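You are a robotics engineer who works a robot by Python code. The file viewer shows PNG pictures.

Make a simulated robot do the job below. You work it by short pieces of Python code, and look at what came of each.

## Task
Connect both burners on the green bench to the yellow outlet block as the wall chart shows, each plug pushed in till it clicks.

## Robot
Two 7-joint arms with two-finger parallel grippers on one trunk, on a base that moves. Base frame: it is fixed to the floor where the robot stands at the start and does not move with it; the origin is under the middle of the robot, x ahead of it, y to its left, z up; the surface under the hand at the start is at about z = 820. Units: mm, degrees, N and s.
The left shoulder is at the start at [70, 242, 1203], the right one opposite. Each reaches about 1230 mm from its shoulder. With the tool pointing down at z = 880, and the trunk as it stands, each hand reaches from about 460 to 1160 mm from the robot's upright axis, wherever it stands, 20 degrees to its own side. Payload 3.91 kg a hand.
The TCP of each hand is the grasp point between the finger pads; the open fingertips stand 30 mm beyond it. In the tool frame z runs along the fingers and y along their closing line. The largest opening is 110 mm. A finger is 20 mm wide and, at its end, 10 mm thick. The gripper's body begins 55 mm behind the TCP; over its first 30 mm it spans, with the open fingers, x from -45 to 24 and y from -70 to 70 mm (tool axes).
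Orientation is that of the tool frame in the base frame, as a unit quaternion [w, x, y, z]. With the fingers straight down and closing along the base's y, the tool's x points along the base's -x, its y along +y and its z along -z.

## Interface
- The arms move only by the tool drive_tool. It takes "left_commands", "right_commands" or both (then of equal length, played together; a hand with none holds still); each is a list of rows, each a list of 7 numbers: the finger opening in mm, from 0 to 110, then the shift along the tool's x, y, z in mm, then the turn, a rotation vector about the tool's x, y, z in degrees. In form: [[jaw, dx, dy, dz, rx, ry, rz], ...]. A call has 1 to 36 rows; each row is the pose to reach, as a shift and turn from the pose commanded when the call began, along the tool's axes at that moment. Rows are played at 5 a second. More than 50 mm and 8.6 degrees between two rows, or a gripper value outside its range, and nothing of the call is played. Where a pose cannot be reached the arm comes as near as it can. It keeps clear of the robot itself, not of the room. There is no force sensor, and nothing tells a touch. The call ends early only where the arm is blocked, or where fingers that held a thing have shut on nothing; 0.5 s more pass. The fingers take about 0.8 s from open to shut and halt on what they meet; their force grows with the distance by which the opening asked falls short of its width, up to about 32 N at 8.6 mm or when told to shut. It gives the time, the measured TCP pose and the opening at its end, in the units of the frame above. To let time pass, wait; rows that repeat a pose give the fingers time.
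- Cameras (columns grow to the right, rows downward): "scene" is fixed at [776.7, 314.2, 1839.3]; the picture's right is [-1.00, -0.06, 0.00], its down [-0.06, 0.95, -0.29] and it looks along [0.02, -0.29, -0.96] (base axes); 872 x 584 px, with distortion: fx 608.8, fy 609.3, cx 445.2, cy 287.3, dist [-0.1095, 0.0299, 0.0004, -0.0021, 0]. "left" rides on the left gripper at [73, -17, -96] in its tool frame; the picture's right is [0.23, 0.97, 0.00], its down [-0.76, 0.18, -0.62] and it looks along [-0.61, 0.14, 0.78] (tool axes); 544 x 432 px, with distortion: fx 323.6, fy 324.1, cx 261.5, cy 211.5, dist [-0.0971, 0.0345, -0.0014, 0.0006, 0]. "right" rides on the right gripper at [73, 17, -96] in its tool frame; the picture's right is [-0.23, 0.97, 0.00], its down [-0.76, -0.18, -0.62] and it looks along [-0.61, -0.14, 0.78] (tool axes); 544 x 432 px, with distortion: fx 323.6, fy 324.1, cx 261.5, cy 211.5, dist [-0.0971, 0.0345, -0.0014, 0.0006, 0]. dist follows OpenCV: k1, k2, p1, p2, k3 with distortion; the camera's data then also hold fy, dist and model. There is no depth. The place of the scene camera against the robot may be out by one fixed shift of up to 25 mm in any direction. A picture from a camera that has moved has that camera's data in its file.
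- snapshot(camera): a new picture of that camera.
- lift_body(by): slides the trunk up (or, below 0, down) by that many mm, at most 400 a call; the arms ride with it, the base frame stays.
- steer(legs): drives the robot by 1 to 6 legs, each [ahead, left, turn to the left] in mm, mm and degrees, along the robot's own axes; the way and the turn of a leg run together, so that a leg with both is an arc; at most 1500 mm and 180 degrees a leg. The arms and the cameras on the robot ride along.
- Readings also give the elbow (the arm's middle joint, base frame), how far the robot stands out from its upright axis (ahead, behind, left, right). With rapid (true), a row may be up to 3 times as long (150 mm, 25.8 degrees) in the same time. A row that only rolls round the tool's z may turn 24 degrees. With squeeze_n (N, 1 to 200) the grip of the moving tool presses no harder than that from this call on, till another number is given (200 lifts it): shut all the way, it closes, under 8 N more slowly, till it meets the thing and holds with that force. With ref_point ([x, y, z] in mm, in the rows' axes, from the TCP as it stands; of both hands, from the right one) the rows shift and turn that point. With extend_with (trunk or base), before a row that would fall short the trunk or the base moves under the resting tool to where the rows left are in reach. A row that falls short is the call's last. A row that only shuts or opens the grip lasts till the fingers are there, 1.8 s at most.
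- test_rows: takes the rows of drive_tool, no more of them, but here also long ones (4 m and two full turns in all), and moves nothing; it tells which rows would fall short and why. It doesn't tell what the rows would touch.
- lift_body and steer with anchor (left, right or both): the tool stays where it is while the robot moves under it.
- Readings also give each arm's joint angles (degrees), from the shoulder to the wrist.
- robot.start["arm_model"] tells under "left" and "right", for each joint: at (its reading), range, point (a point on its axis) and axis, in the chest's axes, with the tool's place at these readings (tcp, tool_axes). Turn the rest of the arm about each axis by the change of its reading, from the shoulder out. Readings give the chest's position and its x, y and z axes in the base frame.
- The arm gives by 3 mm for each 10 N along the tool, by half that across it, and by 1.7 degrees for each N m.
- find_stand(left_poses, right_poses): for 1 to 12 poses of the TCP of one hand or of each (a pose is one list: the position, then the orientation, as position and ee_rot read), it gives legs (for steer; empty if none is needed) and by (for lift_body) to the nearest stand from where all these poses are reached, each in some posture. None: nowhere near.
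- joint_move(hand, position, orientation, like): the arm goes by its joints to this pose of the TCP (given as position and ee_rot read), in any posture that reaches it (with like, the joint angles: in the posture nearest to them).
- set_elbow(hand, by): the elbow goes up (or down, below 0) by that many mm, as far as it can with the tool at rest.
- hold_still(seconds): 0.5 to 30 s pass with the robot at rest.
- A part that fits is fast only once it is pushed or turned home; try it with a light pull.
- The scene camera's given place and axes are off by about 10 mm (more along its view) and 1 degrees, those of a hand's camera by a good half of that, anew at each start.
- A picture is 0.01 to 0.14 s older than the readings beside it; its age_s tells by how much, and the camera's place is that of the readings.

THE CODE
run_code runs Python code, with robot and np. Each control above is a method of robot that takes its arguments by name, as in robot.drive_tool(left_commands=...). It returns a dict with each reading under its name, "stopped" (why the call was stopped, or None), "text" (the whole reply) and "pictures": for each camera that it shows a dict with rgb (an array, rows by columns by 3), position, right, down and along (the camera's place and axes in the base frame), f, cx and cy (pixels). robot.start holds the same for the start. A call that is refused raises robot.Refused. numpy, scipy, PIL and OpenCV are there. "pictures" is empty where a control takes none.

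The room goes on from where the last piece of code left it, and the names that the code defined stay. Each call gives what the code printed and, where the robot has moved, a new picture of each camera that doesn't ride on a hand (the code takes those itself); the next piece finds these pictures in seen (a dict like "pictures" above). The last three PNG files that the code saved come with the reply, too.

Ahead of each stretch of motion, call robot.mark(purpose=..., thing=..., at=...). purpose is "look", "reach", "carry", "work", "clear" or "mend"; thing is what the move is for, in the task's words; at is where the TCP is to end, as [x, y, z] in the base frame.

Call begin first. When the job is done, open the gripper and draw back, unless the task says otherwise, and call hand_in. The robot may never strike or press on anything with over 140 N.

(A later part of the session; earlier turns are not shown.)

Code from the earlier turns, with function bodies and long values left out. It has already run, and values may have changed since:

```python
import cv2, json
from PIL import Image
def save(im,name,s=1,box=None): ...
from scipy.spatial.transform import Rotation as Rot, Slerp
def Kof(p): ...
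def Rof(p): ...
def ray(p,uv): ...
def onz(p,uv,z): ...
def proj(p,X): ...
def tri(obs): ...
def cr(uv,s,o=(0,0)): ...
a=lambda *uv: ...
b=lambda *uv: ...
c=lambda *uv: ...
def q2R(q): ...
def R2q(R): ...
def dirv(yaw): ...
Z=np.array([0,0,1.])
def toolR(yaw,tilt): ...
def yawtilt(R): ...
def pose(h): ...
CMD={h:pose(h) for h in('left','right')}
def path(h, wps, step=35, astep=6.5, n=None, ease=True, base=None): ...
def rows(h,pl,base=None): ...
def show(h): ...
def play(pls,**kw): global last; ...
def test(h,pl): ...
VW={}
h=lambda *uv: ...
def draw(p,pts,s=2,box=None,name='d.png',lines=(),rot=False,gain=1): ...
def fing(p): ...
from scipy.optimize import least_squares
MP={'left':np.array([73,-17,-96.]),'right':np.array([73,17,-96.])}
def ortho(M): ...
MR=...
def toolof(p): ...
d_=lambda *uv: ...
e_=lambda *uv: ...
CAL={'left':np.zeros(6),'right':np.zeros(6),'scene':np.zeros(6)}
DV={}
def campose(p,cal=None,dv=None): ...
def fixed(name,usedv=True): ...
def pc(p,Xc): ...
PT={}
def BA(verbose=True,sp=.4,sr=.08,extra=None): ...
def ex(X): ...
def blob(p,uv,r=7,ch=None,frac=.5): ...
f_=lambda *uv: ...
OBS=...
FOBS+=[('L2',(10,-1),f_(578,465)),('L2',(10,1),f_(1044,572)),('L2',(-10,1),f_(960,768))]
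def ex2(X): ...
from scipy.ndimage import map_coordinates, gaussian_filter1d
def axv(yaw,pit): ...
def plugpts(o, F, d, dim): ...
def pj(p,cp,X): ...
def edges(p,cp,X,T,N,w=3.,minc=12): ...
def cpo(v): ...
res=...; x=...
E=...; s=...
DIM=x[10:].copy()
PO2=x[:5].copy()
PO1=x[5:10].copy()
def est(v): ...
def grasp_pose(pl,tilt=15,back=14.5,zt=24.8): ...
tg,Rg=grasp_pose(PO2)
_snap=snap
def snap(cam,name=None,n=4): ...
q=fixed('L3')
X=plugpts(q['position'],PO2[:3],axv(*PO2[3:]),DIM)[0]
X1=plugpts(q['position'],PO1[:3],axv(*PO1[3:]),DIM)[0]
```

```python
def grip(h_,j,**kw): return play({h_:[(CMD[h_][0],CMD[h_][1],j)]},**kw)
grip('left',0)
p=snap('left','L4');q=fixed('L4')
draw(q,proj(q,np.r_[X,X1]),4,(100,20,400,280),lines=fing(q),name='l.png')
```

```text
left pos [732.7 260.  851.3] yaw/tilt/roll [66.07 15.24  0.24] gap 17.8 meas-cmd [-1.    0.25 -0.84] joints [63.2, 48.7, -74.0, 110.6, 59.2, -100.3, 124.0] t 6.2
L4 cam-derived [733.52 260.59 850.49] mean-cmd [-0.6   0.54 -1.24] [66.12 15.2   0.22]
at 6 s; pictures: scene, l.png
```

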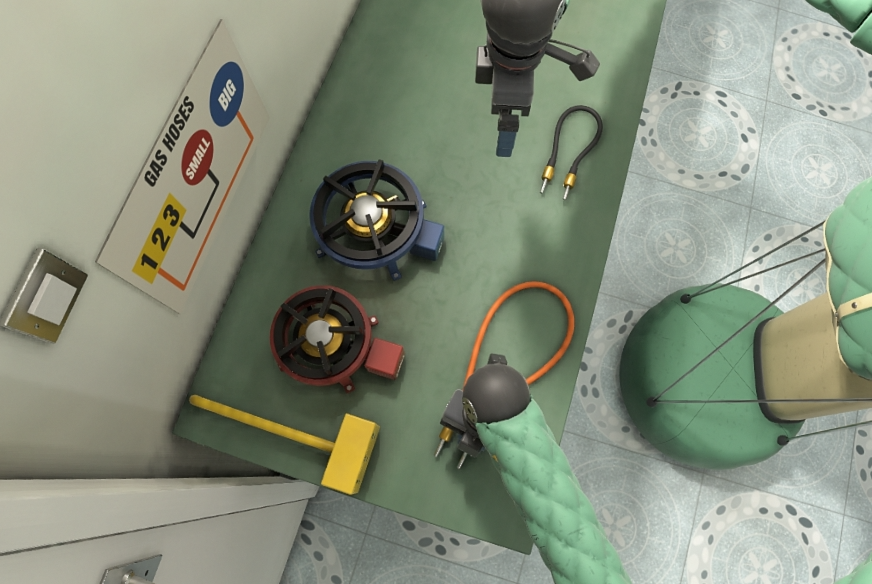

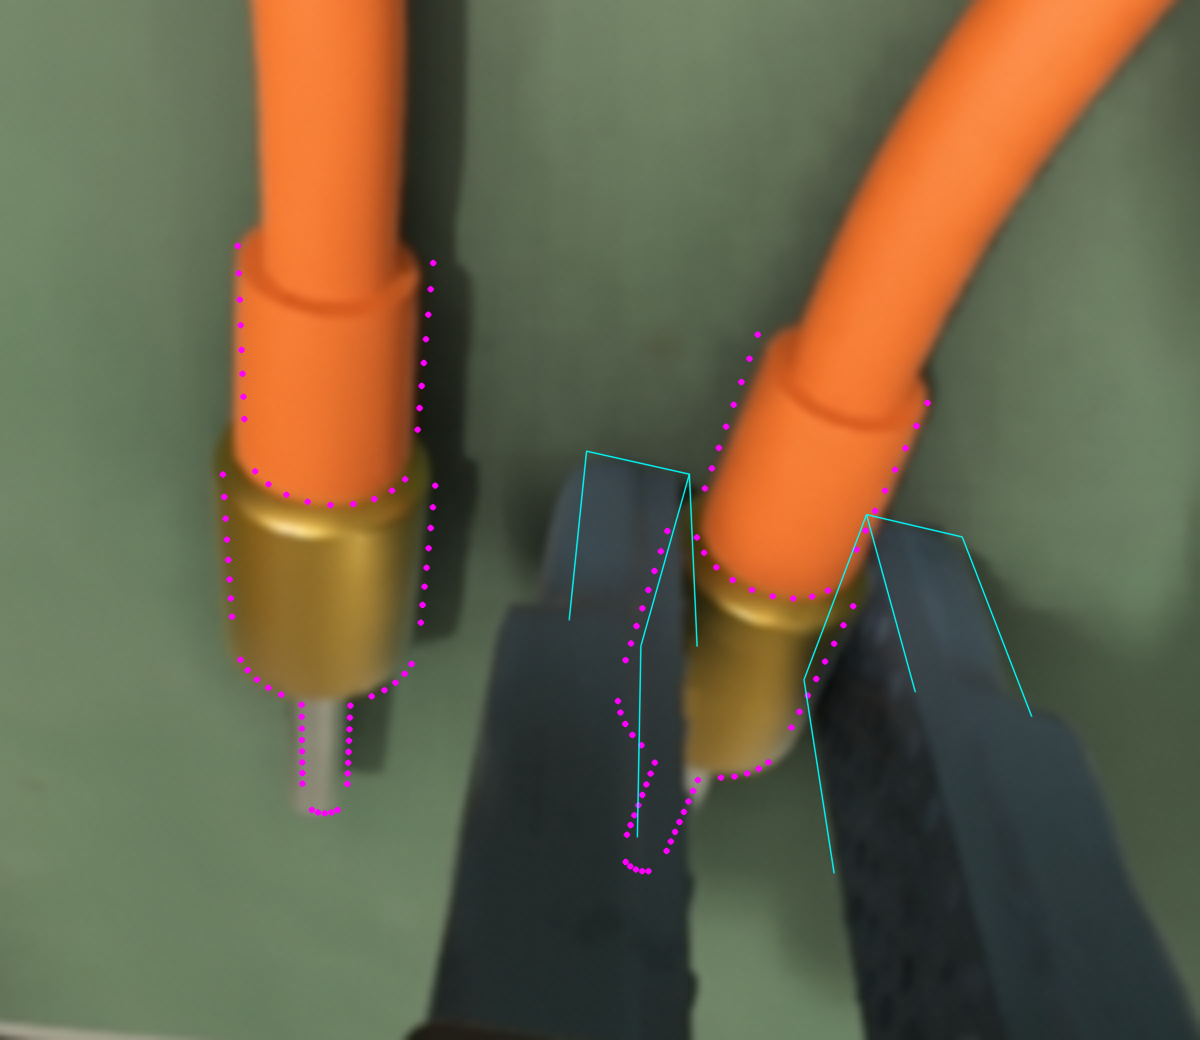

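```python
YS=-13.7;U=dirv(YS);V=dirv(YS+90)
t4,R4=VW['L4']['T']
tipT=R4.T@(PO2[:3]+DIM[1]*dirv(PO2[3])-t4);print('tip in tool',tipT);tipT[1]=0
def at_tip(tip,yaw,tilt=15,tT=None):
    R=toolR(yaw,tilt);return np.array(tip,float)-R@(tipT if tT is None else tT),R
H1=PT['hole1']
pB,RB=at_tip(H1-50*U-30*V+Z*8,-10)
p0,R0c=CMD['left']
wps=[(p0+[2,8,28],toolR(63,15),0),(np.array([755,305,888.]),toolR(30,15),0),(pB,RB,0)]
print(pB)
robot.mark(purpose='carry',thing='orange hose plug to outlet 1',at=list(map(float,at_tip(H1-6*U,YS)[0])))
play({'left':path('left',wps,step=20)})
p=snap('left','L5');q=fixed('L5')
draw(q,proj(q,[PT[k] for k in PT if k[0] in 'hYR']),2,name='l.png')
```

```text
tip in tool [-42.58  -0.74  35.1 ]
[800.16 329.36 884.79]
left pos [800.3 330.6 884.2] yaw/tilt/roll [-9.85 15.   -0.09] gap 17.8 meas-cmd [ 0.14  1.24 -0.59] joints [68.3, 57.2, -75.8, 105.4, 68.1, -76.7, 38.2] t 9.9
L5 cam-derived [800.03 331.59 883.8 ] mean-cmd [ 0.    1.74 -0.8 ] [-9.83 14.96 -0.1 ]
at 10 s; pictures: scene, l.png
```

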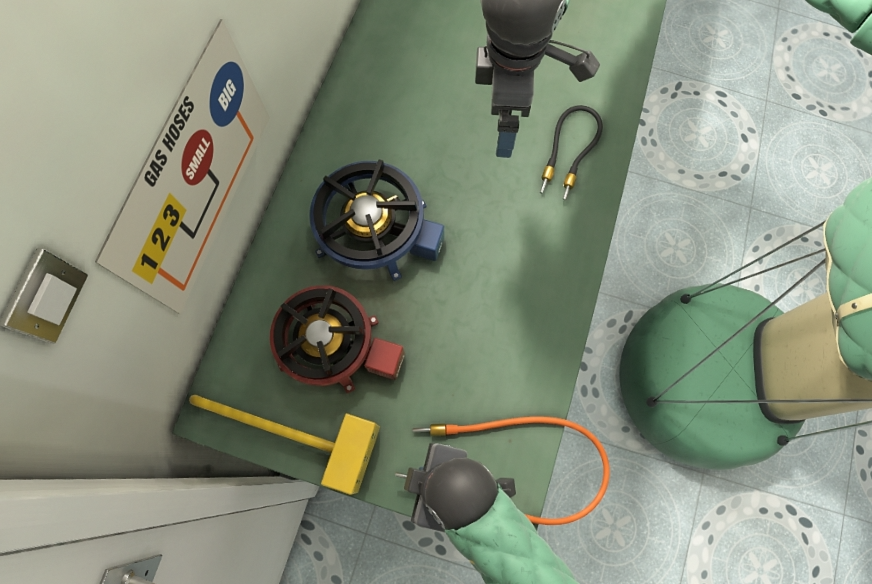

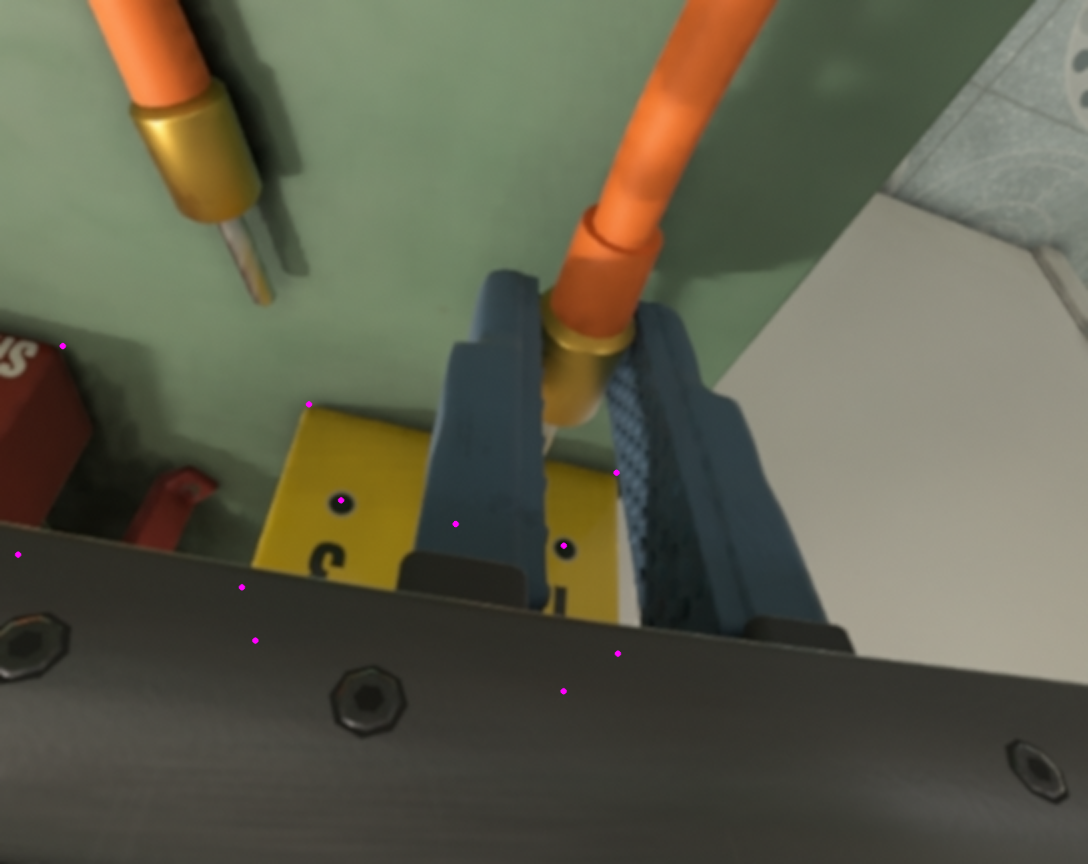

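```python
snap('scene','S5')
bx=(230,80,360,250)
def crop(p,bx,s,gain=1): return cv2.resize(np.clip(p['f32'][bx[1]:bx[3],bx[0]:bx[2]]*gain,0,255),None,fx=s,fy=s,interpolation=cv2.INTER_CUBIC).clip(0,255).astype(np.uint8)
Image.fromarray(np.hstack([crop(VW['L4'],bx,6,1.3),crop(VW['L5'],bx,6,1.3)])).save('a.png')
Image.fromarray(crop(VW['L5'],(110,190,330,320),7,1.5)).save('b.png')
Image.fromarray(crop(VW['S5'],(320,400,470,510),9,1.)).save('c.png')
```

```text
at 10 s; pictures: a.png, b.png, c.png
```

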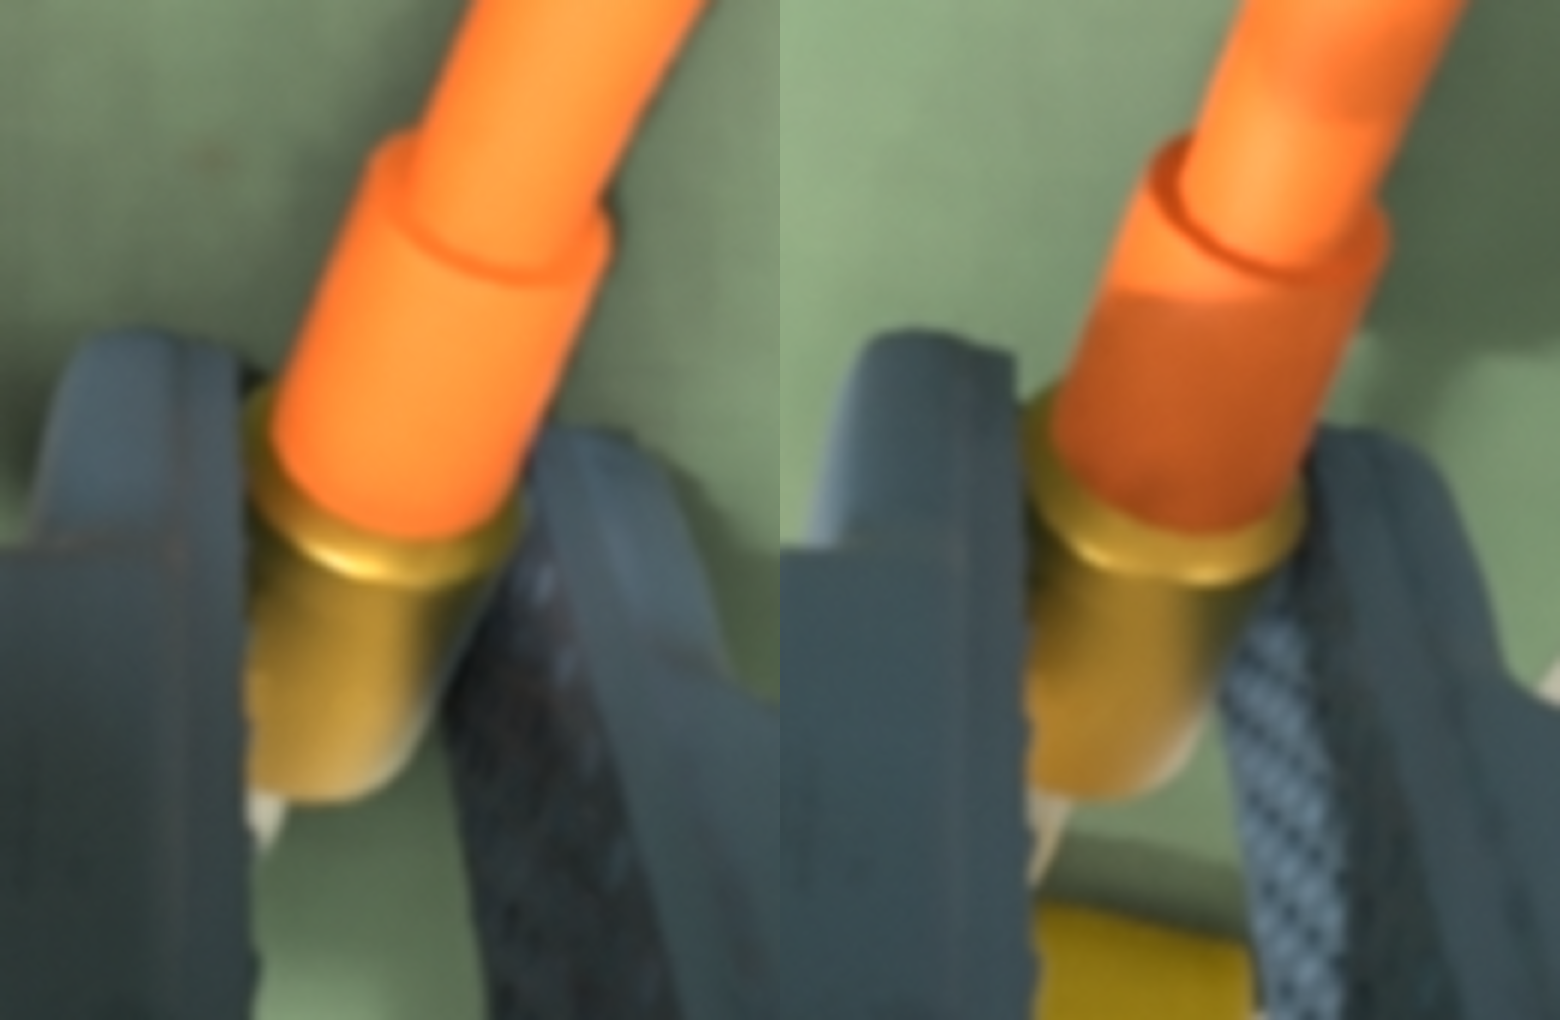

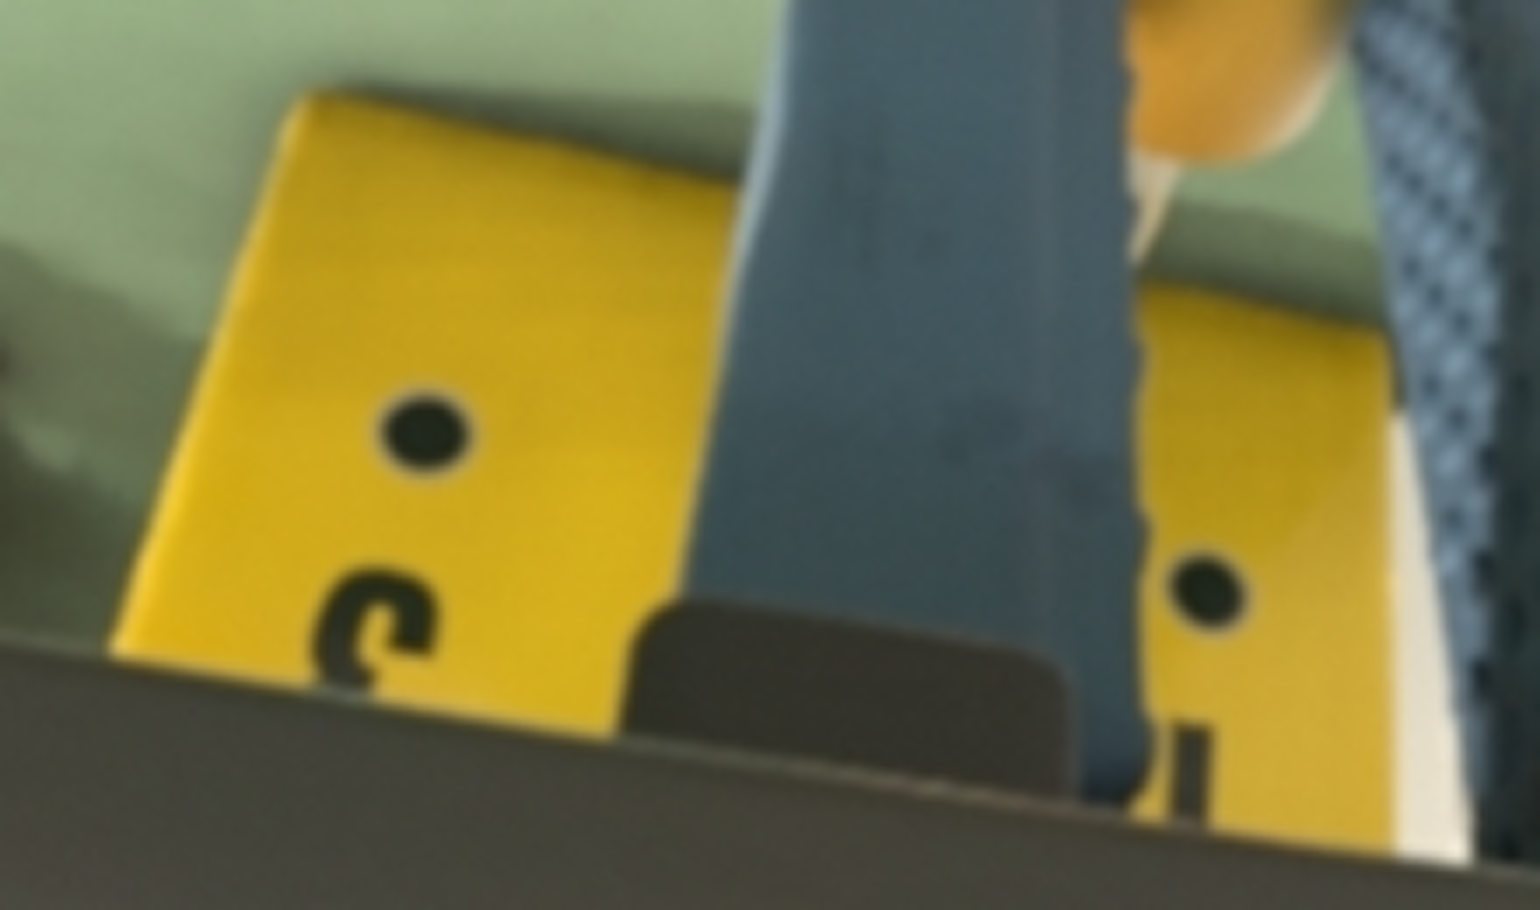

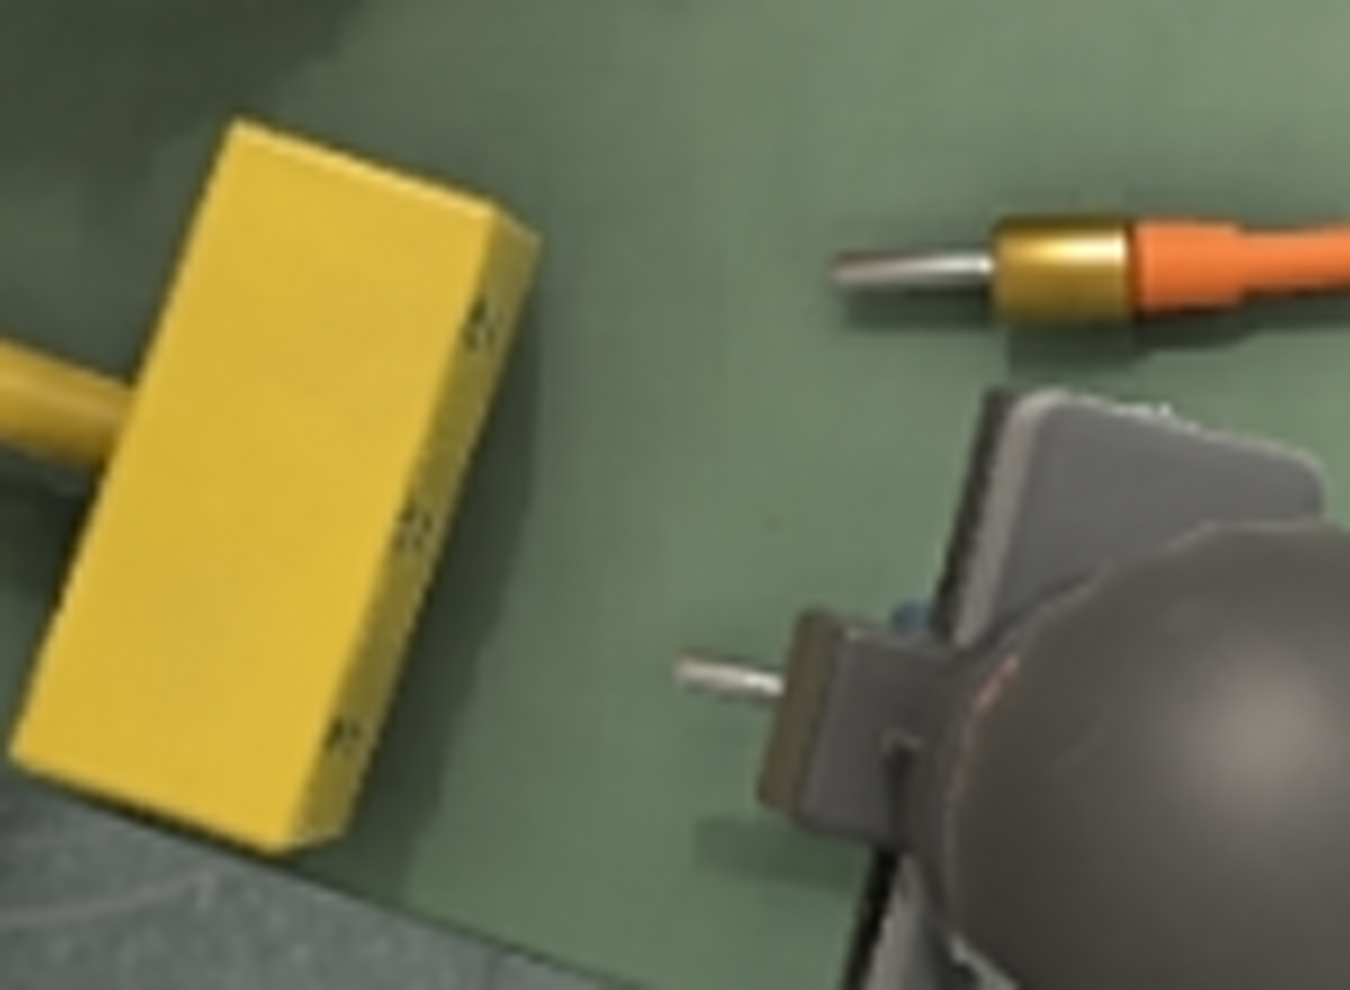

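```python
import time
PB={}   # parameter blocks
RS={}   # residuals: name -> (keys, fn, robust)
def rv(d): return cv2.Rodrigues(np.radians(np.array(d,float)))[0]
def tpose(v,dv):
    t,R=VW[v]['T'];return t+dv[:3],rv(dv[3:])@R
def cpose(v,cal,dv):
    p=VW[v]
    if p['cam']=='scene':
        if 'Rn' not in p: p['Rn']=Rof(p)
        return np.array(p['position'])+cal[:3],rv(cal[3:])@p['Rn']
    t,R=tpose(v,dv);return t+R@(MP[p['cam']]+cal[:3]),R@rv(cal[3:])@MR[p['cam']]
def prior(k,mu,sd,name=None):
    mu=np.array(mu,float);sd=np.array(sd,float);PB.setdefault(k,mu.copy());RS[name or ('prior',k)]=([k],lambda x:(x-mu)/sd,False)
for k,sd in dict(left=[10,10,10,1,1,1],right=[8,8,8,1,1,1],scene=[20,20,25,1.2,1.2,1.2]).items(): prior('c'+k,np.zeros(6),sd);PB['c'+k]=CAL[k].copy()
prior('fg',[0,0,0],[1,1,.5]);prior('dim',DIM,[1,2,1,2,1,.01]);prior('zero',np.zeros(6),np.ones(6))
def vk(v):
    if VW[v]['cam']=='scene': return ['cscene','zero']
    if 'd'+v not in PB: prior('d'+v,np.zeros(6),[.55]*3+[.06]*3)
    return ['c'+VW[v]['cam'],'d'+v]
def cpo(v): return cpose(v,*[PB[k] for k in vk(v)])
def est(v): return tpose(v,PB[vk(v)[1]])
def fixed(v):
    o,R=cpo(v);q=dict(VW[v]);q.update(position=o,right=R[:,0],down=R[:,1],along=R[:,2]);return q
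def addpt(v,n,uv,s):
    uv=np.array(uv,float)
    RS['pt',v,n]=(vk(v)+[n],lambda c_,d,X:(pj(VW[v],cpose(v,c_,d),X)-uv)/s,True)
def addfing(v,fx,sg,uv):
    p=VW[v]
    RS['fg',v,fx,sg]=(['c'+p['cam'],'fg'],lambda cl,fg:(pc(p,(np.array([fx+np.sign(fx)*fg[0],sg*(p['gap']/2+fg[1]),30+fg[2]])-MP[p['cam']]-cl[:3])@(rv(cl[3:])@MR[p['cam']]))-uv)/.8,True)
def visible(v,cp,X):
    p=VW[v];ok=np.ones(len(X),bool)
    if p['cam']=='scene': return ok
    t,R=est(v);o=R.T@(cp[0]-t);Xt=(X-t)@R;g=p['gap']/2+.3
    for s_ in np.linspace(.1,.985,90):
        Q=o+(Xt-o)*s_;ay=np.abs(Q[:,1]);th=np.where(Q[:,2]>5,13.,15.5+(5-Q[:,2])*.08)
        ok&=~((np.abs(Q[:,0])<11+(30-Q[:,2])*.04)&(ay>g-.4)&(ay<g+th)&(Q[:,2]<31))
        ok&=~((Q[:,0]<25)&(Q[:,2]<-52))
    return ok
def plugframe(pl,hv=None,dh=None):
    if hv is None: return pl[:3],axv(pl[3],pl[4])
    t,R=tpose(hv,dh);a_=axv(pl[3],pl[4]);return t+R@pl[:3],R@np.array([-a_[0],a_[1],-a_[2]])
EO={}
def addplug(v,n,w=2.5,hv=None,mask=None,s=.8):
    cp=cpo(v);hk=vk(hv)[1] if hv else 'zero'
    X,T,N,tag=plugpts(cp[0],*plugframe(PB[n],hv,PB[hk]),PB['dim'])
    e,nn,ok,_=edges(VW[v],cp,X,T,N,w);ok&=visible(v,cp,X)
    if mask is not None: ok&=mask(e,tag)
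    EO[v,n]=(e[ok],w,hv,mask,s)
    def fn(c_,d,pl,dim,dh):
        cp=cpose(v,c_,d);X=plugpts(cp[0],*plugframe(pl,hv,dh),dim)[0]
        return ((pj(VW[v],cp,X)-e)*nn).sum(1)[ok]/s
    RS['pl',v,n]=(vk(v)+[n,'dim',hk],fn,True)
COV={}
def solve(it=6,free=None):
    keys=[k for k in PB if (free is None or k in free) and any(k in r[0] for r in RS.values())];off=np.r_[0,np.cumsum([len(PB[k]) for k in keys])];ix={k:np.arange(off[i],off[i+1]) for i,k in enumerate(keys)}
    for _ in range(it):
        H=np.eye(off[-1])*1e-5;g=np.zeros(off[-1]);cost=0;m=0
        for nm,(ks,fn,rob) in RS.items():
            uk=[k for k in dict.fromkeys(ks) if k in ix and k!='zero']
            if not uk: continue
            r=np.atleast_1d(fn(*[PB[k] for k in ks]));J=[]
            if not len(r): continue
            for k in uk:
                for j in range(len(PB[k])):
                    y=PB[k].copy();y[j]+=1e-4;J.append((np.atleast_1d(fn(*[y if kk==k else PB[kk] for kk in ks]))-r)/1e-4)
            J=np.array(J).T;w=1/np.sqrt(1+r**2) if rob else np.ones(len(r));I=np.concatenate([ix[k] for k in uk])
            H[np.ix_(I,I)]+=J.T@(J*w[:,None]);g[I]+=J.T@(w*r);cost+=(w*r*r).sum();m+=len(r)
        dx=-np.linalg.solve(H,g)
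        for k in keys: PB[k]=PB[k]+dx[ix[k]]
        if np.abs(dx).max()<.02: break
    COV.update(C=np.linalg.inv(H),ix=ix);print('cost %.1f m %d'%(cost,m))
def val(ks,fn):
    r=np.atleast_1d(fn(*[PB[k] for k in ks]));J=[];uk=[k for k in dict.fromkeys(ks) if k in COV['ix'] and k!='zero']
    for k in uk:
        for j in range(len(PB[k])):
            y=PB[k].copy();y[j]+=1e-4;J.append((np.atleast_1d(fn(*[y if kk==k else PB[kk] for kk in ks]))-r)/1e-4)
    I=np.concatenate([COV['ix'][k] for k in uk]);J=np.array(J).T
    return r,np.sqrt(np.diag(J@COV['C'][np.ix_(I,I)]@J.T))
def pv(*ks):
    for k in ks: print(k,*val([k],lambda x:x))
for n in PT: PB[n]=PT[n].copy()
for v,n,uv,s_ in OBS:
    if n[:3] not in('tip','slv') and n in PB: addpt(v,n,uv,s_*(1.5 if n[:4]!='hole' else .8))
for v,(fx,sg),uv in FOBS: addfing(v,fx,sg,uv)
PB['zt']=np.array([819.])
for k in('corner','spot','Ybot_f3','Ybot_f1','Bbot_fl','Rbot_fl'): RS['z',k]=([k,'zt'],lambda X,z:(X[2]-z)/.8,False)
for k in('Ytop_f1','Ytop_b1','Ytop_b3'): RS['z',k]=([k,'Ytop_f3'],lambda X,Y:(X[2]-Y[2])/.7,False)
RS['holes']=(['hole1','hole2','hole3'],lambda A,B,C:np.r_[(A+C-2*B)/.03,(A[2]-C[2])/.03],False)
for n,uv in(('hole3',h(342,503)),('hole1',h(565,549))):
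    u,sz=blob(VW['L5'],uv,9,ch=(.6,.4,0));print(u,sz);addpt('L5',n,u,.2)
addpt('L5','Ybot_f3',cr((308,85),7,(110,190)),1.);addpt('L5','Ybot_f1',cr((1388,332),7,(110,190)),1.)
PB['O1']=PO1.copy();PB['O2']=PO2.copy()
def ontable(n,sp=.3): RS['on',n]=([n,'zt','dim'],lambda p,z,d:np.r_[(p[2]-z-d[2])/.15,p[4]/sp],False)
ontable('O1');ontable('O2')
S5=fixed('S5');PB['O1b']=np.r_[onz(S5,cr((995,268),9,(320,400)),828.2),5.,0];ontable('O1b',1.)
t4,R4=est('L4');PB['H4']=np.r_[R4.T@(PO2[:3]-t4),0,-15.];PB['H4'][1]=0;PB['H5']=PB['H4'].copy()
# held plug: in L4 it still lies on the bench; later it has slipped only a little
def f4(pl,d,O):
    F,a_=plugframe(pl,'L4',d);return np.r_[(F[2]-O[2])/.25,(np.degrees(np.arcsin(a_[2]))-O[4])/.4,(F-O[:3])@dirv(O[3])/.3,pl[3]/.6]
RS['h4']=(['H4','dL4','O2'],f4,False)
def link(a_,b_,sd=(.25,.1,.25,.3,1.)):
    def fn(A,B):
        c_=lambda p:p[:3]-14.5*axv(p[3],p[4])*[-1,1,-1]
        return np.r_[c_(A)-c_(B),A[3:]-B[3:]]/sd
    RS['link',a_,b_]=([a_,b_],fn,False)
link('H4','H5')
t0=time.time()
for w in(3.5,2):
    for v in('S0','L0','L1','L2','L3'):
        for n in('O1','O2'): addplug(v,n,w if v[1]!='0' else 1.6)
    addplug('L4','O1',w);addplug('L4','H4',w,'L4');addplug('L5','H5',w,'L5');addplug('L5','O1b',w+1);addplug('S5','O1b',1.6)
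    addplug('S5','H5',1.6,'L5',lambda e,tag:(e[:,0]<404.5)&((tag=='n')|(tag=='t')))
    solve()
print(time.time()-t0)
pv('cleft','cscene','fg','dim','zt','O1','O2','O1b','H4','H5','hole1','hole3',*['dL%d'%i for i in range(6)])
print(val(['hole1','hole3'],lambda A,C:np.r_[np.linalg.norm(A-C),np.degrees(np.arctan2(*(A-C)[:2]))]))
def drawfit(v,s=2,box=None,name='a.png',gain=1):
    pts=np.concatenate([EO[k][0] for k in EO if k[0]==v]);ln=[];cp=cpo(v)
    for (vv,n),(e,w,hv,m,_) in EO.items():
        if vv==v:
            uv=pj(VW[v],cp,plugpts(cp[0],*plugframe(PB[n],hv,PB[vk(hv)[1]] if hv else None),PB['dim'])[0]);ln+=[uv[i:i+8] for i in range(0,48,8)]+[uv[48:53],uv[53:63],uv[63:]]
    draw(VW[v],pts,s,box,name,ln,gain=gain)
drawfit('L5',4,(40,0,350,270));drawfit('S5',9,(370,400,470,500),'b.png')
```

```text
[170.3  251.47] [10.23 12.02]
[281.96 274.05] [ 9.08 10.82]
cost 429.3 m 1150
cost 360.8 m 1139
3.6221961975097656
cleft [-10.98  -7.49  12.64   0.31   0.1   -0.32] [0.41 0.3  0.72 0.09 0.1  0.12]
cscene [-9.13 -2.77  3.24  0.33 -0.28  0.35] [11.16  9.58  3.81  0.55  0.63  0.19]
fg [-0.34  0.66  0.04] [0.12 0.22 0.49]
dim [ 2.63 29.93  9.36 24.3   7.2  22.  ] [0.05 0.19 0.04 0.13 0.04 0.01]
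zt [818.56] [0.7]
O1 [778.71 263.25 827.89  67.21   0.11] [0.36 0.44 0.69 0.16 0.22]
O2 [742.5  279.09 827.92  66.26   0.25] [0.32 0.44 0.68 0.15 0.2 ]
O1b [801.05 249.35 827.92   5.07   0.72] [0.43 0.47 0.7  0.29 0.39]
H4 [-14.09   0.29  28.26   0.57 -14.91] [0.41 0.23 0.76 0.29 0.37]
H5 [-14.05   0.28  28.37   0.68 -14.84] [0.42 0.23 0.78 0.31 0.57]
hole1 [905.14 338.13 853.78] [0.65 0.56 0.72]
hole3 [888.27 268.5  853.78] [0.54 0.52 0.72]
dL0 [ 0.08 -0.03  0.31  0.   -0.03 -0.03] [0.48 0.48 0.5  0.06 0.06 0.05]
dL1 [ 0.41 -0.07  0.23  0.01 -0.01 -0.  ] [0.31 0.32 0.38 0.06 0.05 0.05]
dL2 [ 0.05  0.3  -0.22 -0.    0.01  0.01] [0.28 0.3  0.29 0.06 0.06 0.05]
dL3 [-0.05  0.03  0.22 -0.01 -0.01 -0.  ] [0.29 0.31 0.31 0.06 0.06 0.05]
dL4 [-0.43  0.03  0.47 -0.    0.01  0.01] [0.31 0.35 0.35 0.06 0.06 0.06]
dL5 [-0.03 -0.25 -0.99  0.    0.02  0.02] [0.41 0.42 0.33 0.06 0.06 0.06]
(array([71.64, 13.63]), array([0.29, 0.24]))
at 10 s; pictures: a.png, b.png
```

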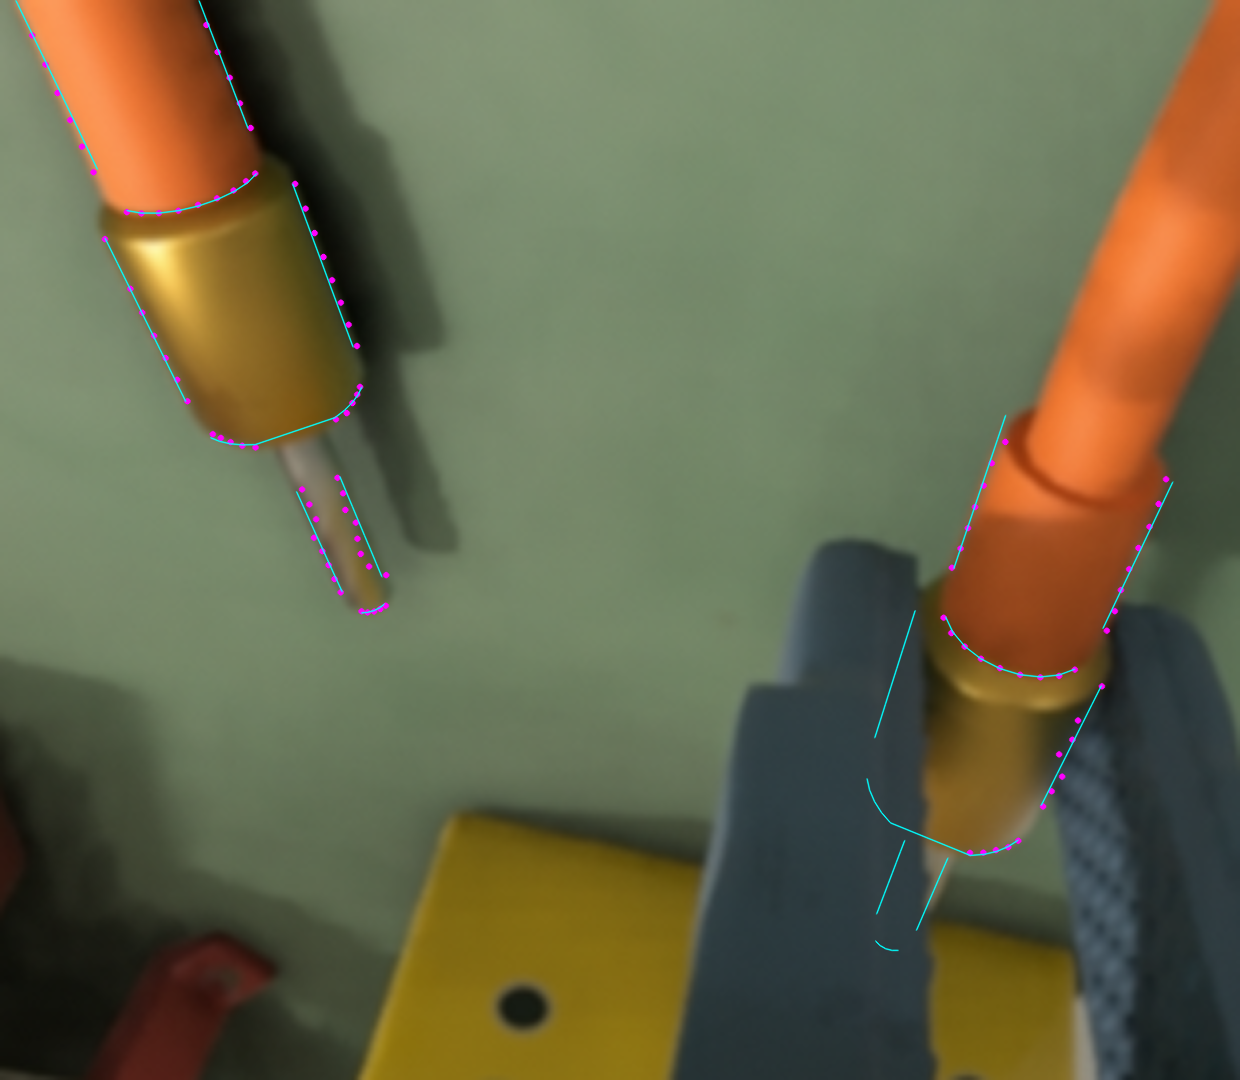

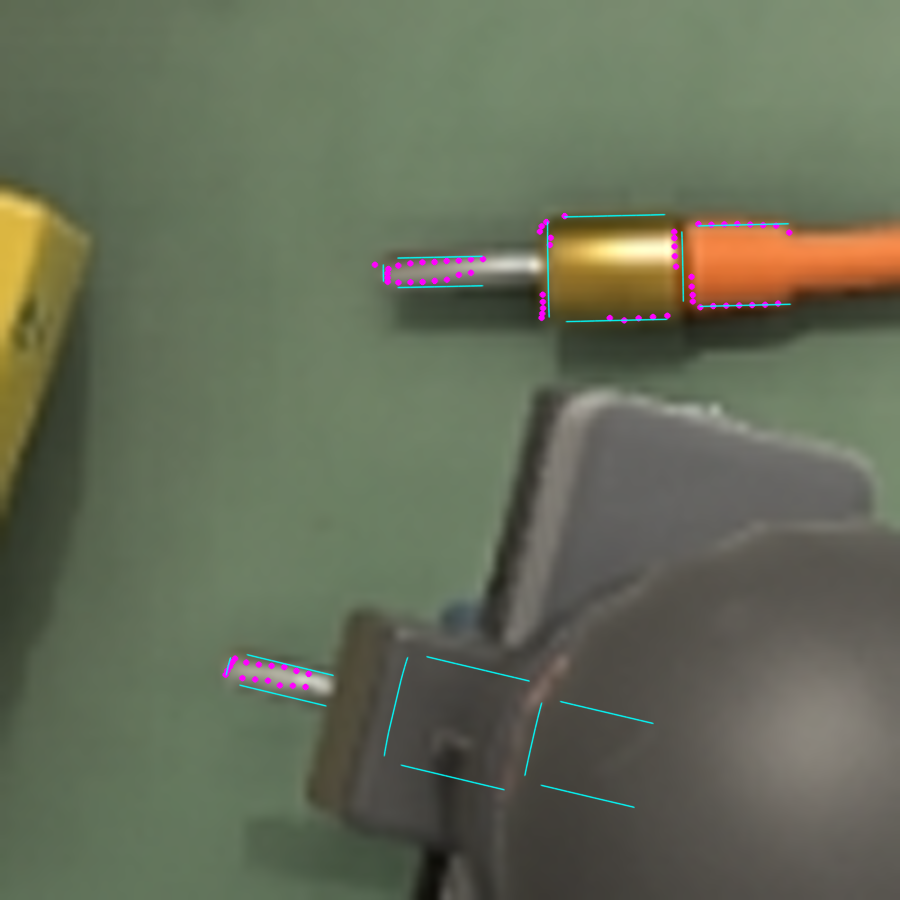

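```python
def held(n):
    pl=PB[n];a_=axv(pl[3],pl[4])*[-1,1,-1];return pl[:3]+PB['dim'][1]*a_,a_
def tool_for(n,tip,yaw,pit=0):
    tT,aT=held(n);R=toolR(yaw,-PB[n][4]+pit);a_=R@aT;b_=axv(yaw,pit)
    R=Rot.from_rotvec(np.cross(a_,b_)).as_matrix()@R
    return np.array(tip)-R@tT,R
def gapto(v,n,hole):
    def fn(pl,d,dim,Hh):
        F,a_=plugframe(pl,v,d);e=F+dim[1]*a_-Hh
        return np.r_[e@U,e@V,e[2],np.degrees(np.arctan2(a_@V,a_@U)),np.degrees(np.arcsin(a_[2]))]
    r=val([n,'d'+v,'dim',hole],fn);print('tip-hole (in,left,up,yaw,pitch)',*r);return r[0]
gapto('L5','H5','hole1')
CMD['left']=est('L5')
pC,RC=tool_for('H5',PB['hole1']-6*U,YS);pM,RM=tool_for('H5',PB['hole1']-24*U-4*V+Z,YS)
play({'left':path('left',[(pM,RM,0),(pC,RC,0)],step=12)})
p=snap('left','L6');snap('scene','S6');q=fixed('L6')
draw(q,proj(q,[PB[k] for k in PT if k[0] in 'hYR']),2,name='l.png')
Image.fromarray(crop(VW['S6'],(320,400,470,510),9,1.)).save('c.png')
```

```text
tip-hole (in,left,up,yaw,pitch) [-49.64 -27.91   5.49   4.55   0.1 ] [0.63 0.4  0.6  0.31 0.57]
left pos [850.6 350.  879.1] yaw/tilt/roll [-14.36  14.82   0.01] gap 17.8 meas-cmd [ 0.62 -1.54  1.49] joints [69.7, 54.7, -76.2, 97.2, 70.8, -74.9, 27.8] t 11.5
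L6 cam-derived [851.28 349.5  878.21] mean-cmd [ 0.97 -1.79  1.04] [-14.4   14.85   0.08]
at 12 s; pictures: scene, l.png, c.png
```

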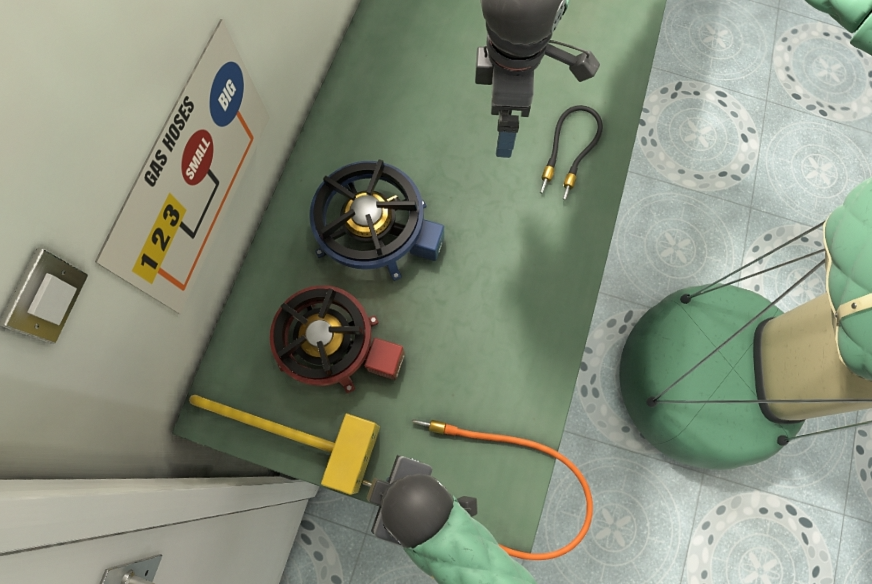

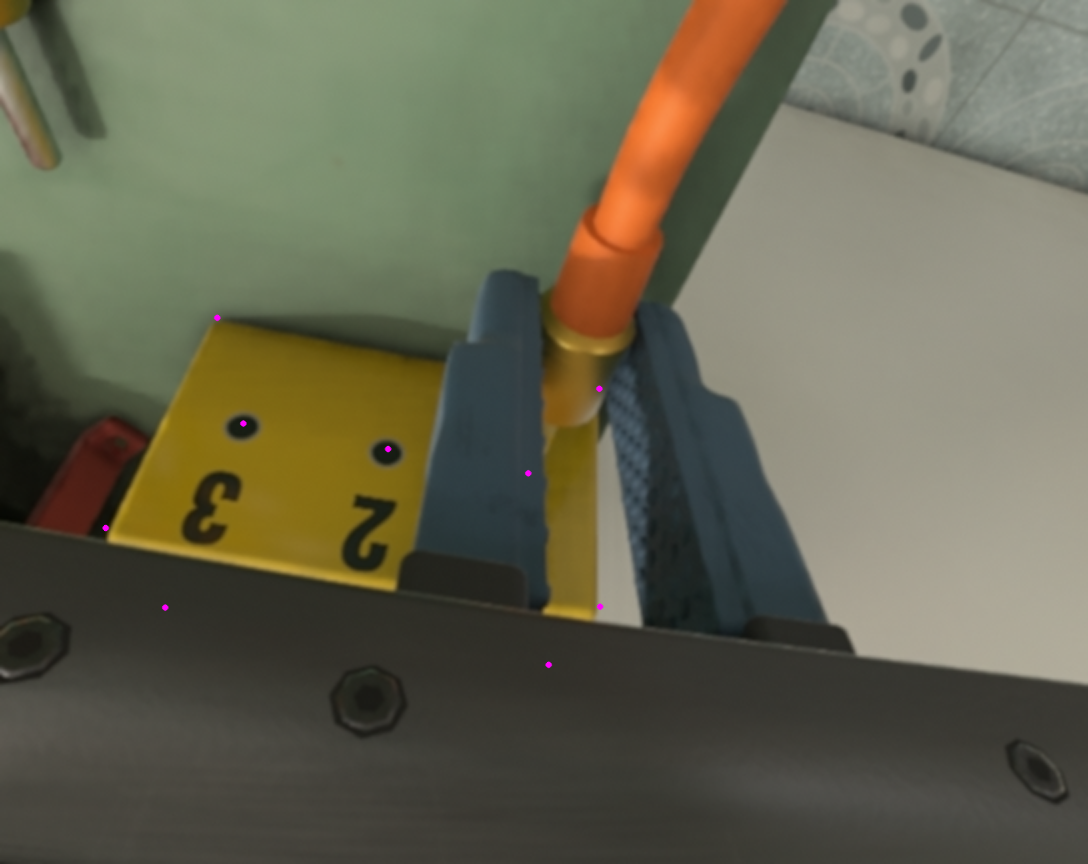

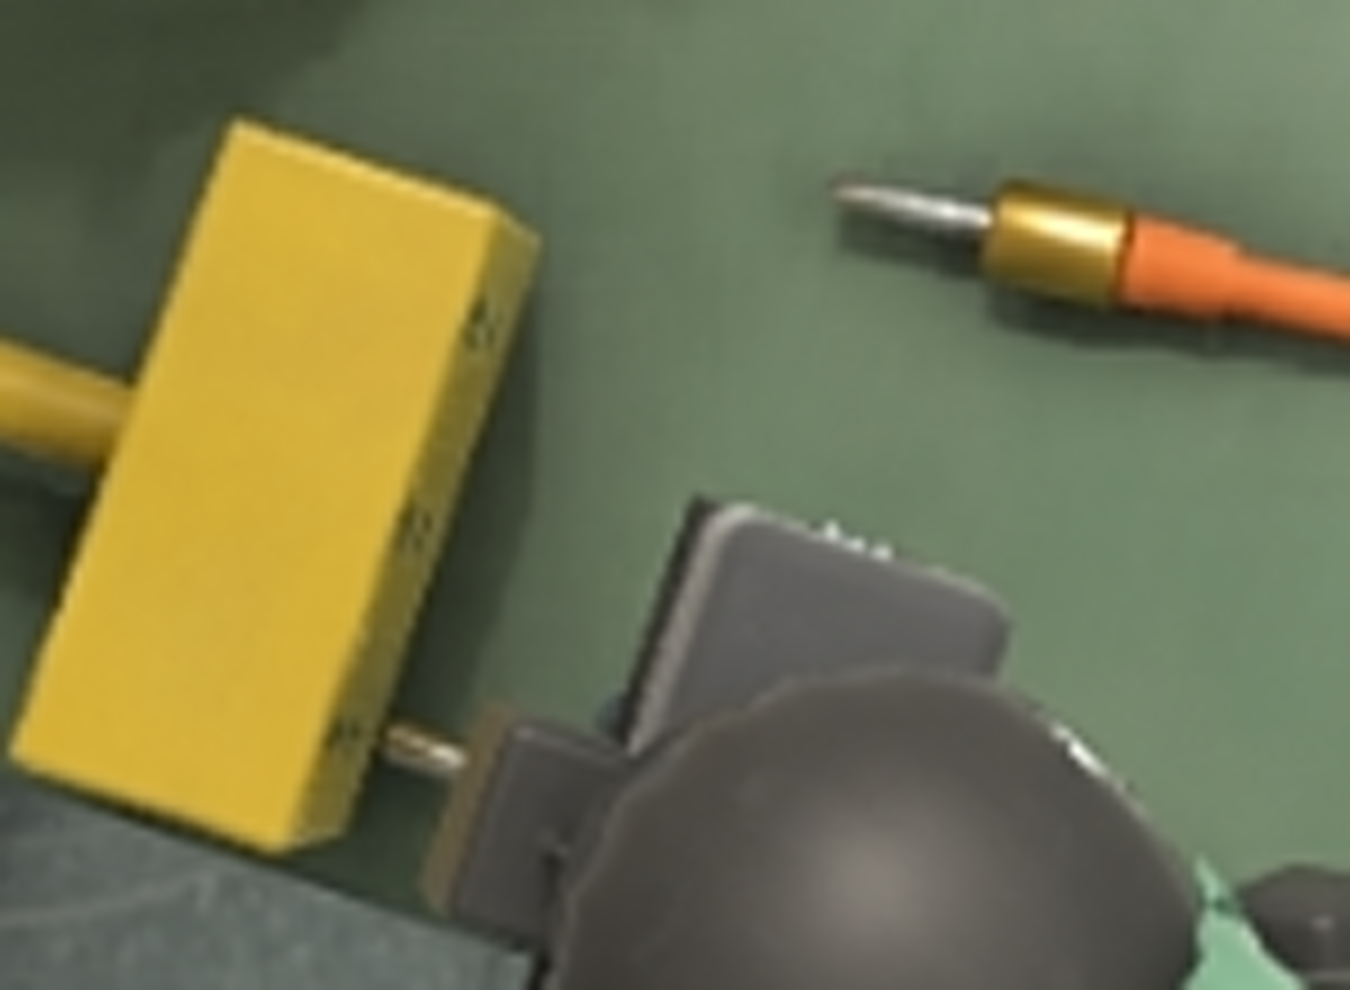

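```python
def addline(v,name,keys,geo,w=3,s=.8):
    cp=cpo(v);X,T,N=geo(*[PB[k] for k in keys]);e,nn,ok,_=edges(VW[v],cp,X,T,N,w);ok&=visible(v,cp,X)
    RS['ln',v,name]=(vk(v)+keys,lambda c_,d,*a_:((pj(VW[v],cpose(v,c_,d),geo(*a_)[0])-e)*nn).sum(1)[ok]/s,True)
    return e[ok]
prior('Yb',[54.5,54.5,0],[2,2,.5]) # half widths right/left, bottom edge offset
def ygeo(A,C,b_,zt):
    v_=(A-C)/np.linalg.norm(A-C);m=(A+C)/2;X=[];T=[];N=[]
    for z in np.linspace(-26,26,10):
        X+=[m-b_[0]*v_+z*Z,m+b_[1]*v_+z*Z];T+=[Z,Z];N+=[-v_,v_]
    for y in np.linspace(-48,48,12):
        X.append(np.r_[(m+y*v_)[:2],zt[0]+b_[2]]);T.append(v_);N.append(-Z)
    return np.array(X),np.array(T),np.array(N)
def addholes(v,names,ch=(.6,.4,0),r=11):
    for n in names:
        uv=proj(fixed(v),PB[n]);u,sz=blob(VW[v],uv,r,ch=ch);print(v,n,uv,u,sz);addpt(v,n,u,.2)
addholes('L6',['hole2','hole3'])
PB['H6']=PB['H5'].copy();link('H5','H6',(.1,.05,.1,.15,.3));addplug('L6','H6',2,'L6');solve()
addplug('S6','H6',1.6,'L6',lambda e,tag:(e[:,0]<370)&(tag=='n'))
for v in('L5','L6'): e=addline(v,'Y',['hole1','hole3','Yb','zt'],ygeo)
solve();pv('Yb','H6','dL5','dL6','hole1','zt');print(val(['hole1','hole3'],lambda A,C:np.r_[np.linalg.norm(A-C),np.degrees(np.arctan2(*(A-C)[:2]))]))
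gapto('L6','H6','hole1');print(est('L6')[0]-CMD['left'][0])
for k in RS:
    if k[0]=='pt' and k[2][:4]=='hole': print(k,RS[k][1](*[PB[x] for x in RS[k][0]]))
draw(VW['L6'],e,4,(40,100,350,330),'a.png')
```

```text
L6 hole2 [193.57 224.03] [192.91 225.98] [11.98 14.5 ]
L6 hole3 [121.19 211.24] [120.77 213.09] [11.62 15.54]
cost 375.6 m 1193
cost 398.1 m 1234
Yb [54.97 54.59 -0.15] [0.23 0.29 0.37]
H6 [-13.93   0.26  28.13   0.69 -14.86] [0.39 0.22 0.73 0.29 0.5 ]
dL5 [ 0.35 -0.38 -0.87  0.01  0.01  0.03] [0.36 0.33 0.3  0.06 0.06 0.06]
dL6 [-0.57  0.08 -0.34 -0.01  0.01 -0.02] [0.4  0.38 0.33 0.06 0.06 0.06]
hole1 [905.26 337.86 854.29] [0.57 0.42 0.64]
zt [818.88] [0.64]
(array([71.74, 13.64]), array([0.27, 0.22]))
tip-hole (in,left,up,yaw,pitch) [-5.52 -1.37  0.4  -0.05 -0.02] [0.62 0.32 0.56 0.29 0.51]
[ 0.39 -1.71  0.71]
('pt', 'L0', 'hole3') [-0.2   0.97]
('pt', 'L0', 'hole2') [-0.37  0.28]
('pt', 'L0', 'hole1') [-0.42  0.2 ]
('pt', 'L1', 'hole3') [-0.47  0.09]
('pt', 'L2', 'hole3') [ 0.47 -0.34]
('pt', 'L2', 'hole2') [0.04 0.36]
('pt', 'L2', 'hole1') [0.17 0.07]
('pt', 'L5', 'hole3') [-1.32 -0.53]
('pt', 'L5', 'hole1') [-0.43 -0.2 ]
('pt', 'L6', 'hole2') [ 0.76 -0.2 ]
('pt', 'L6', 'hole3') [0.47 0.48]
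at 12 s; pictures: a.png
```

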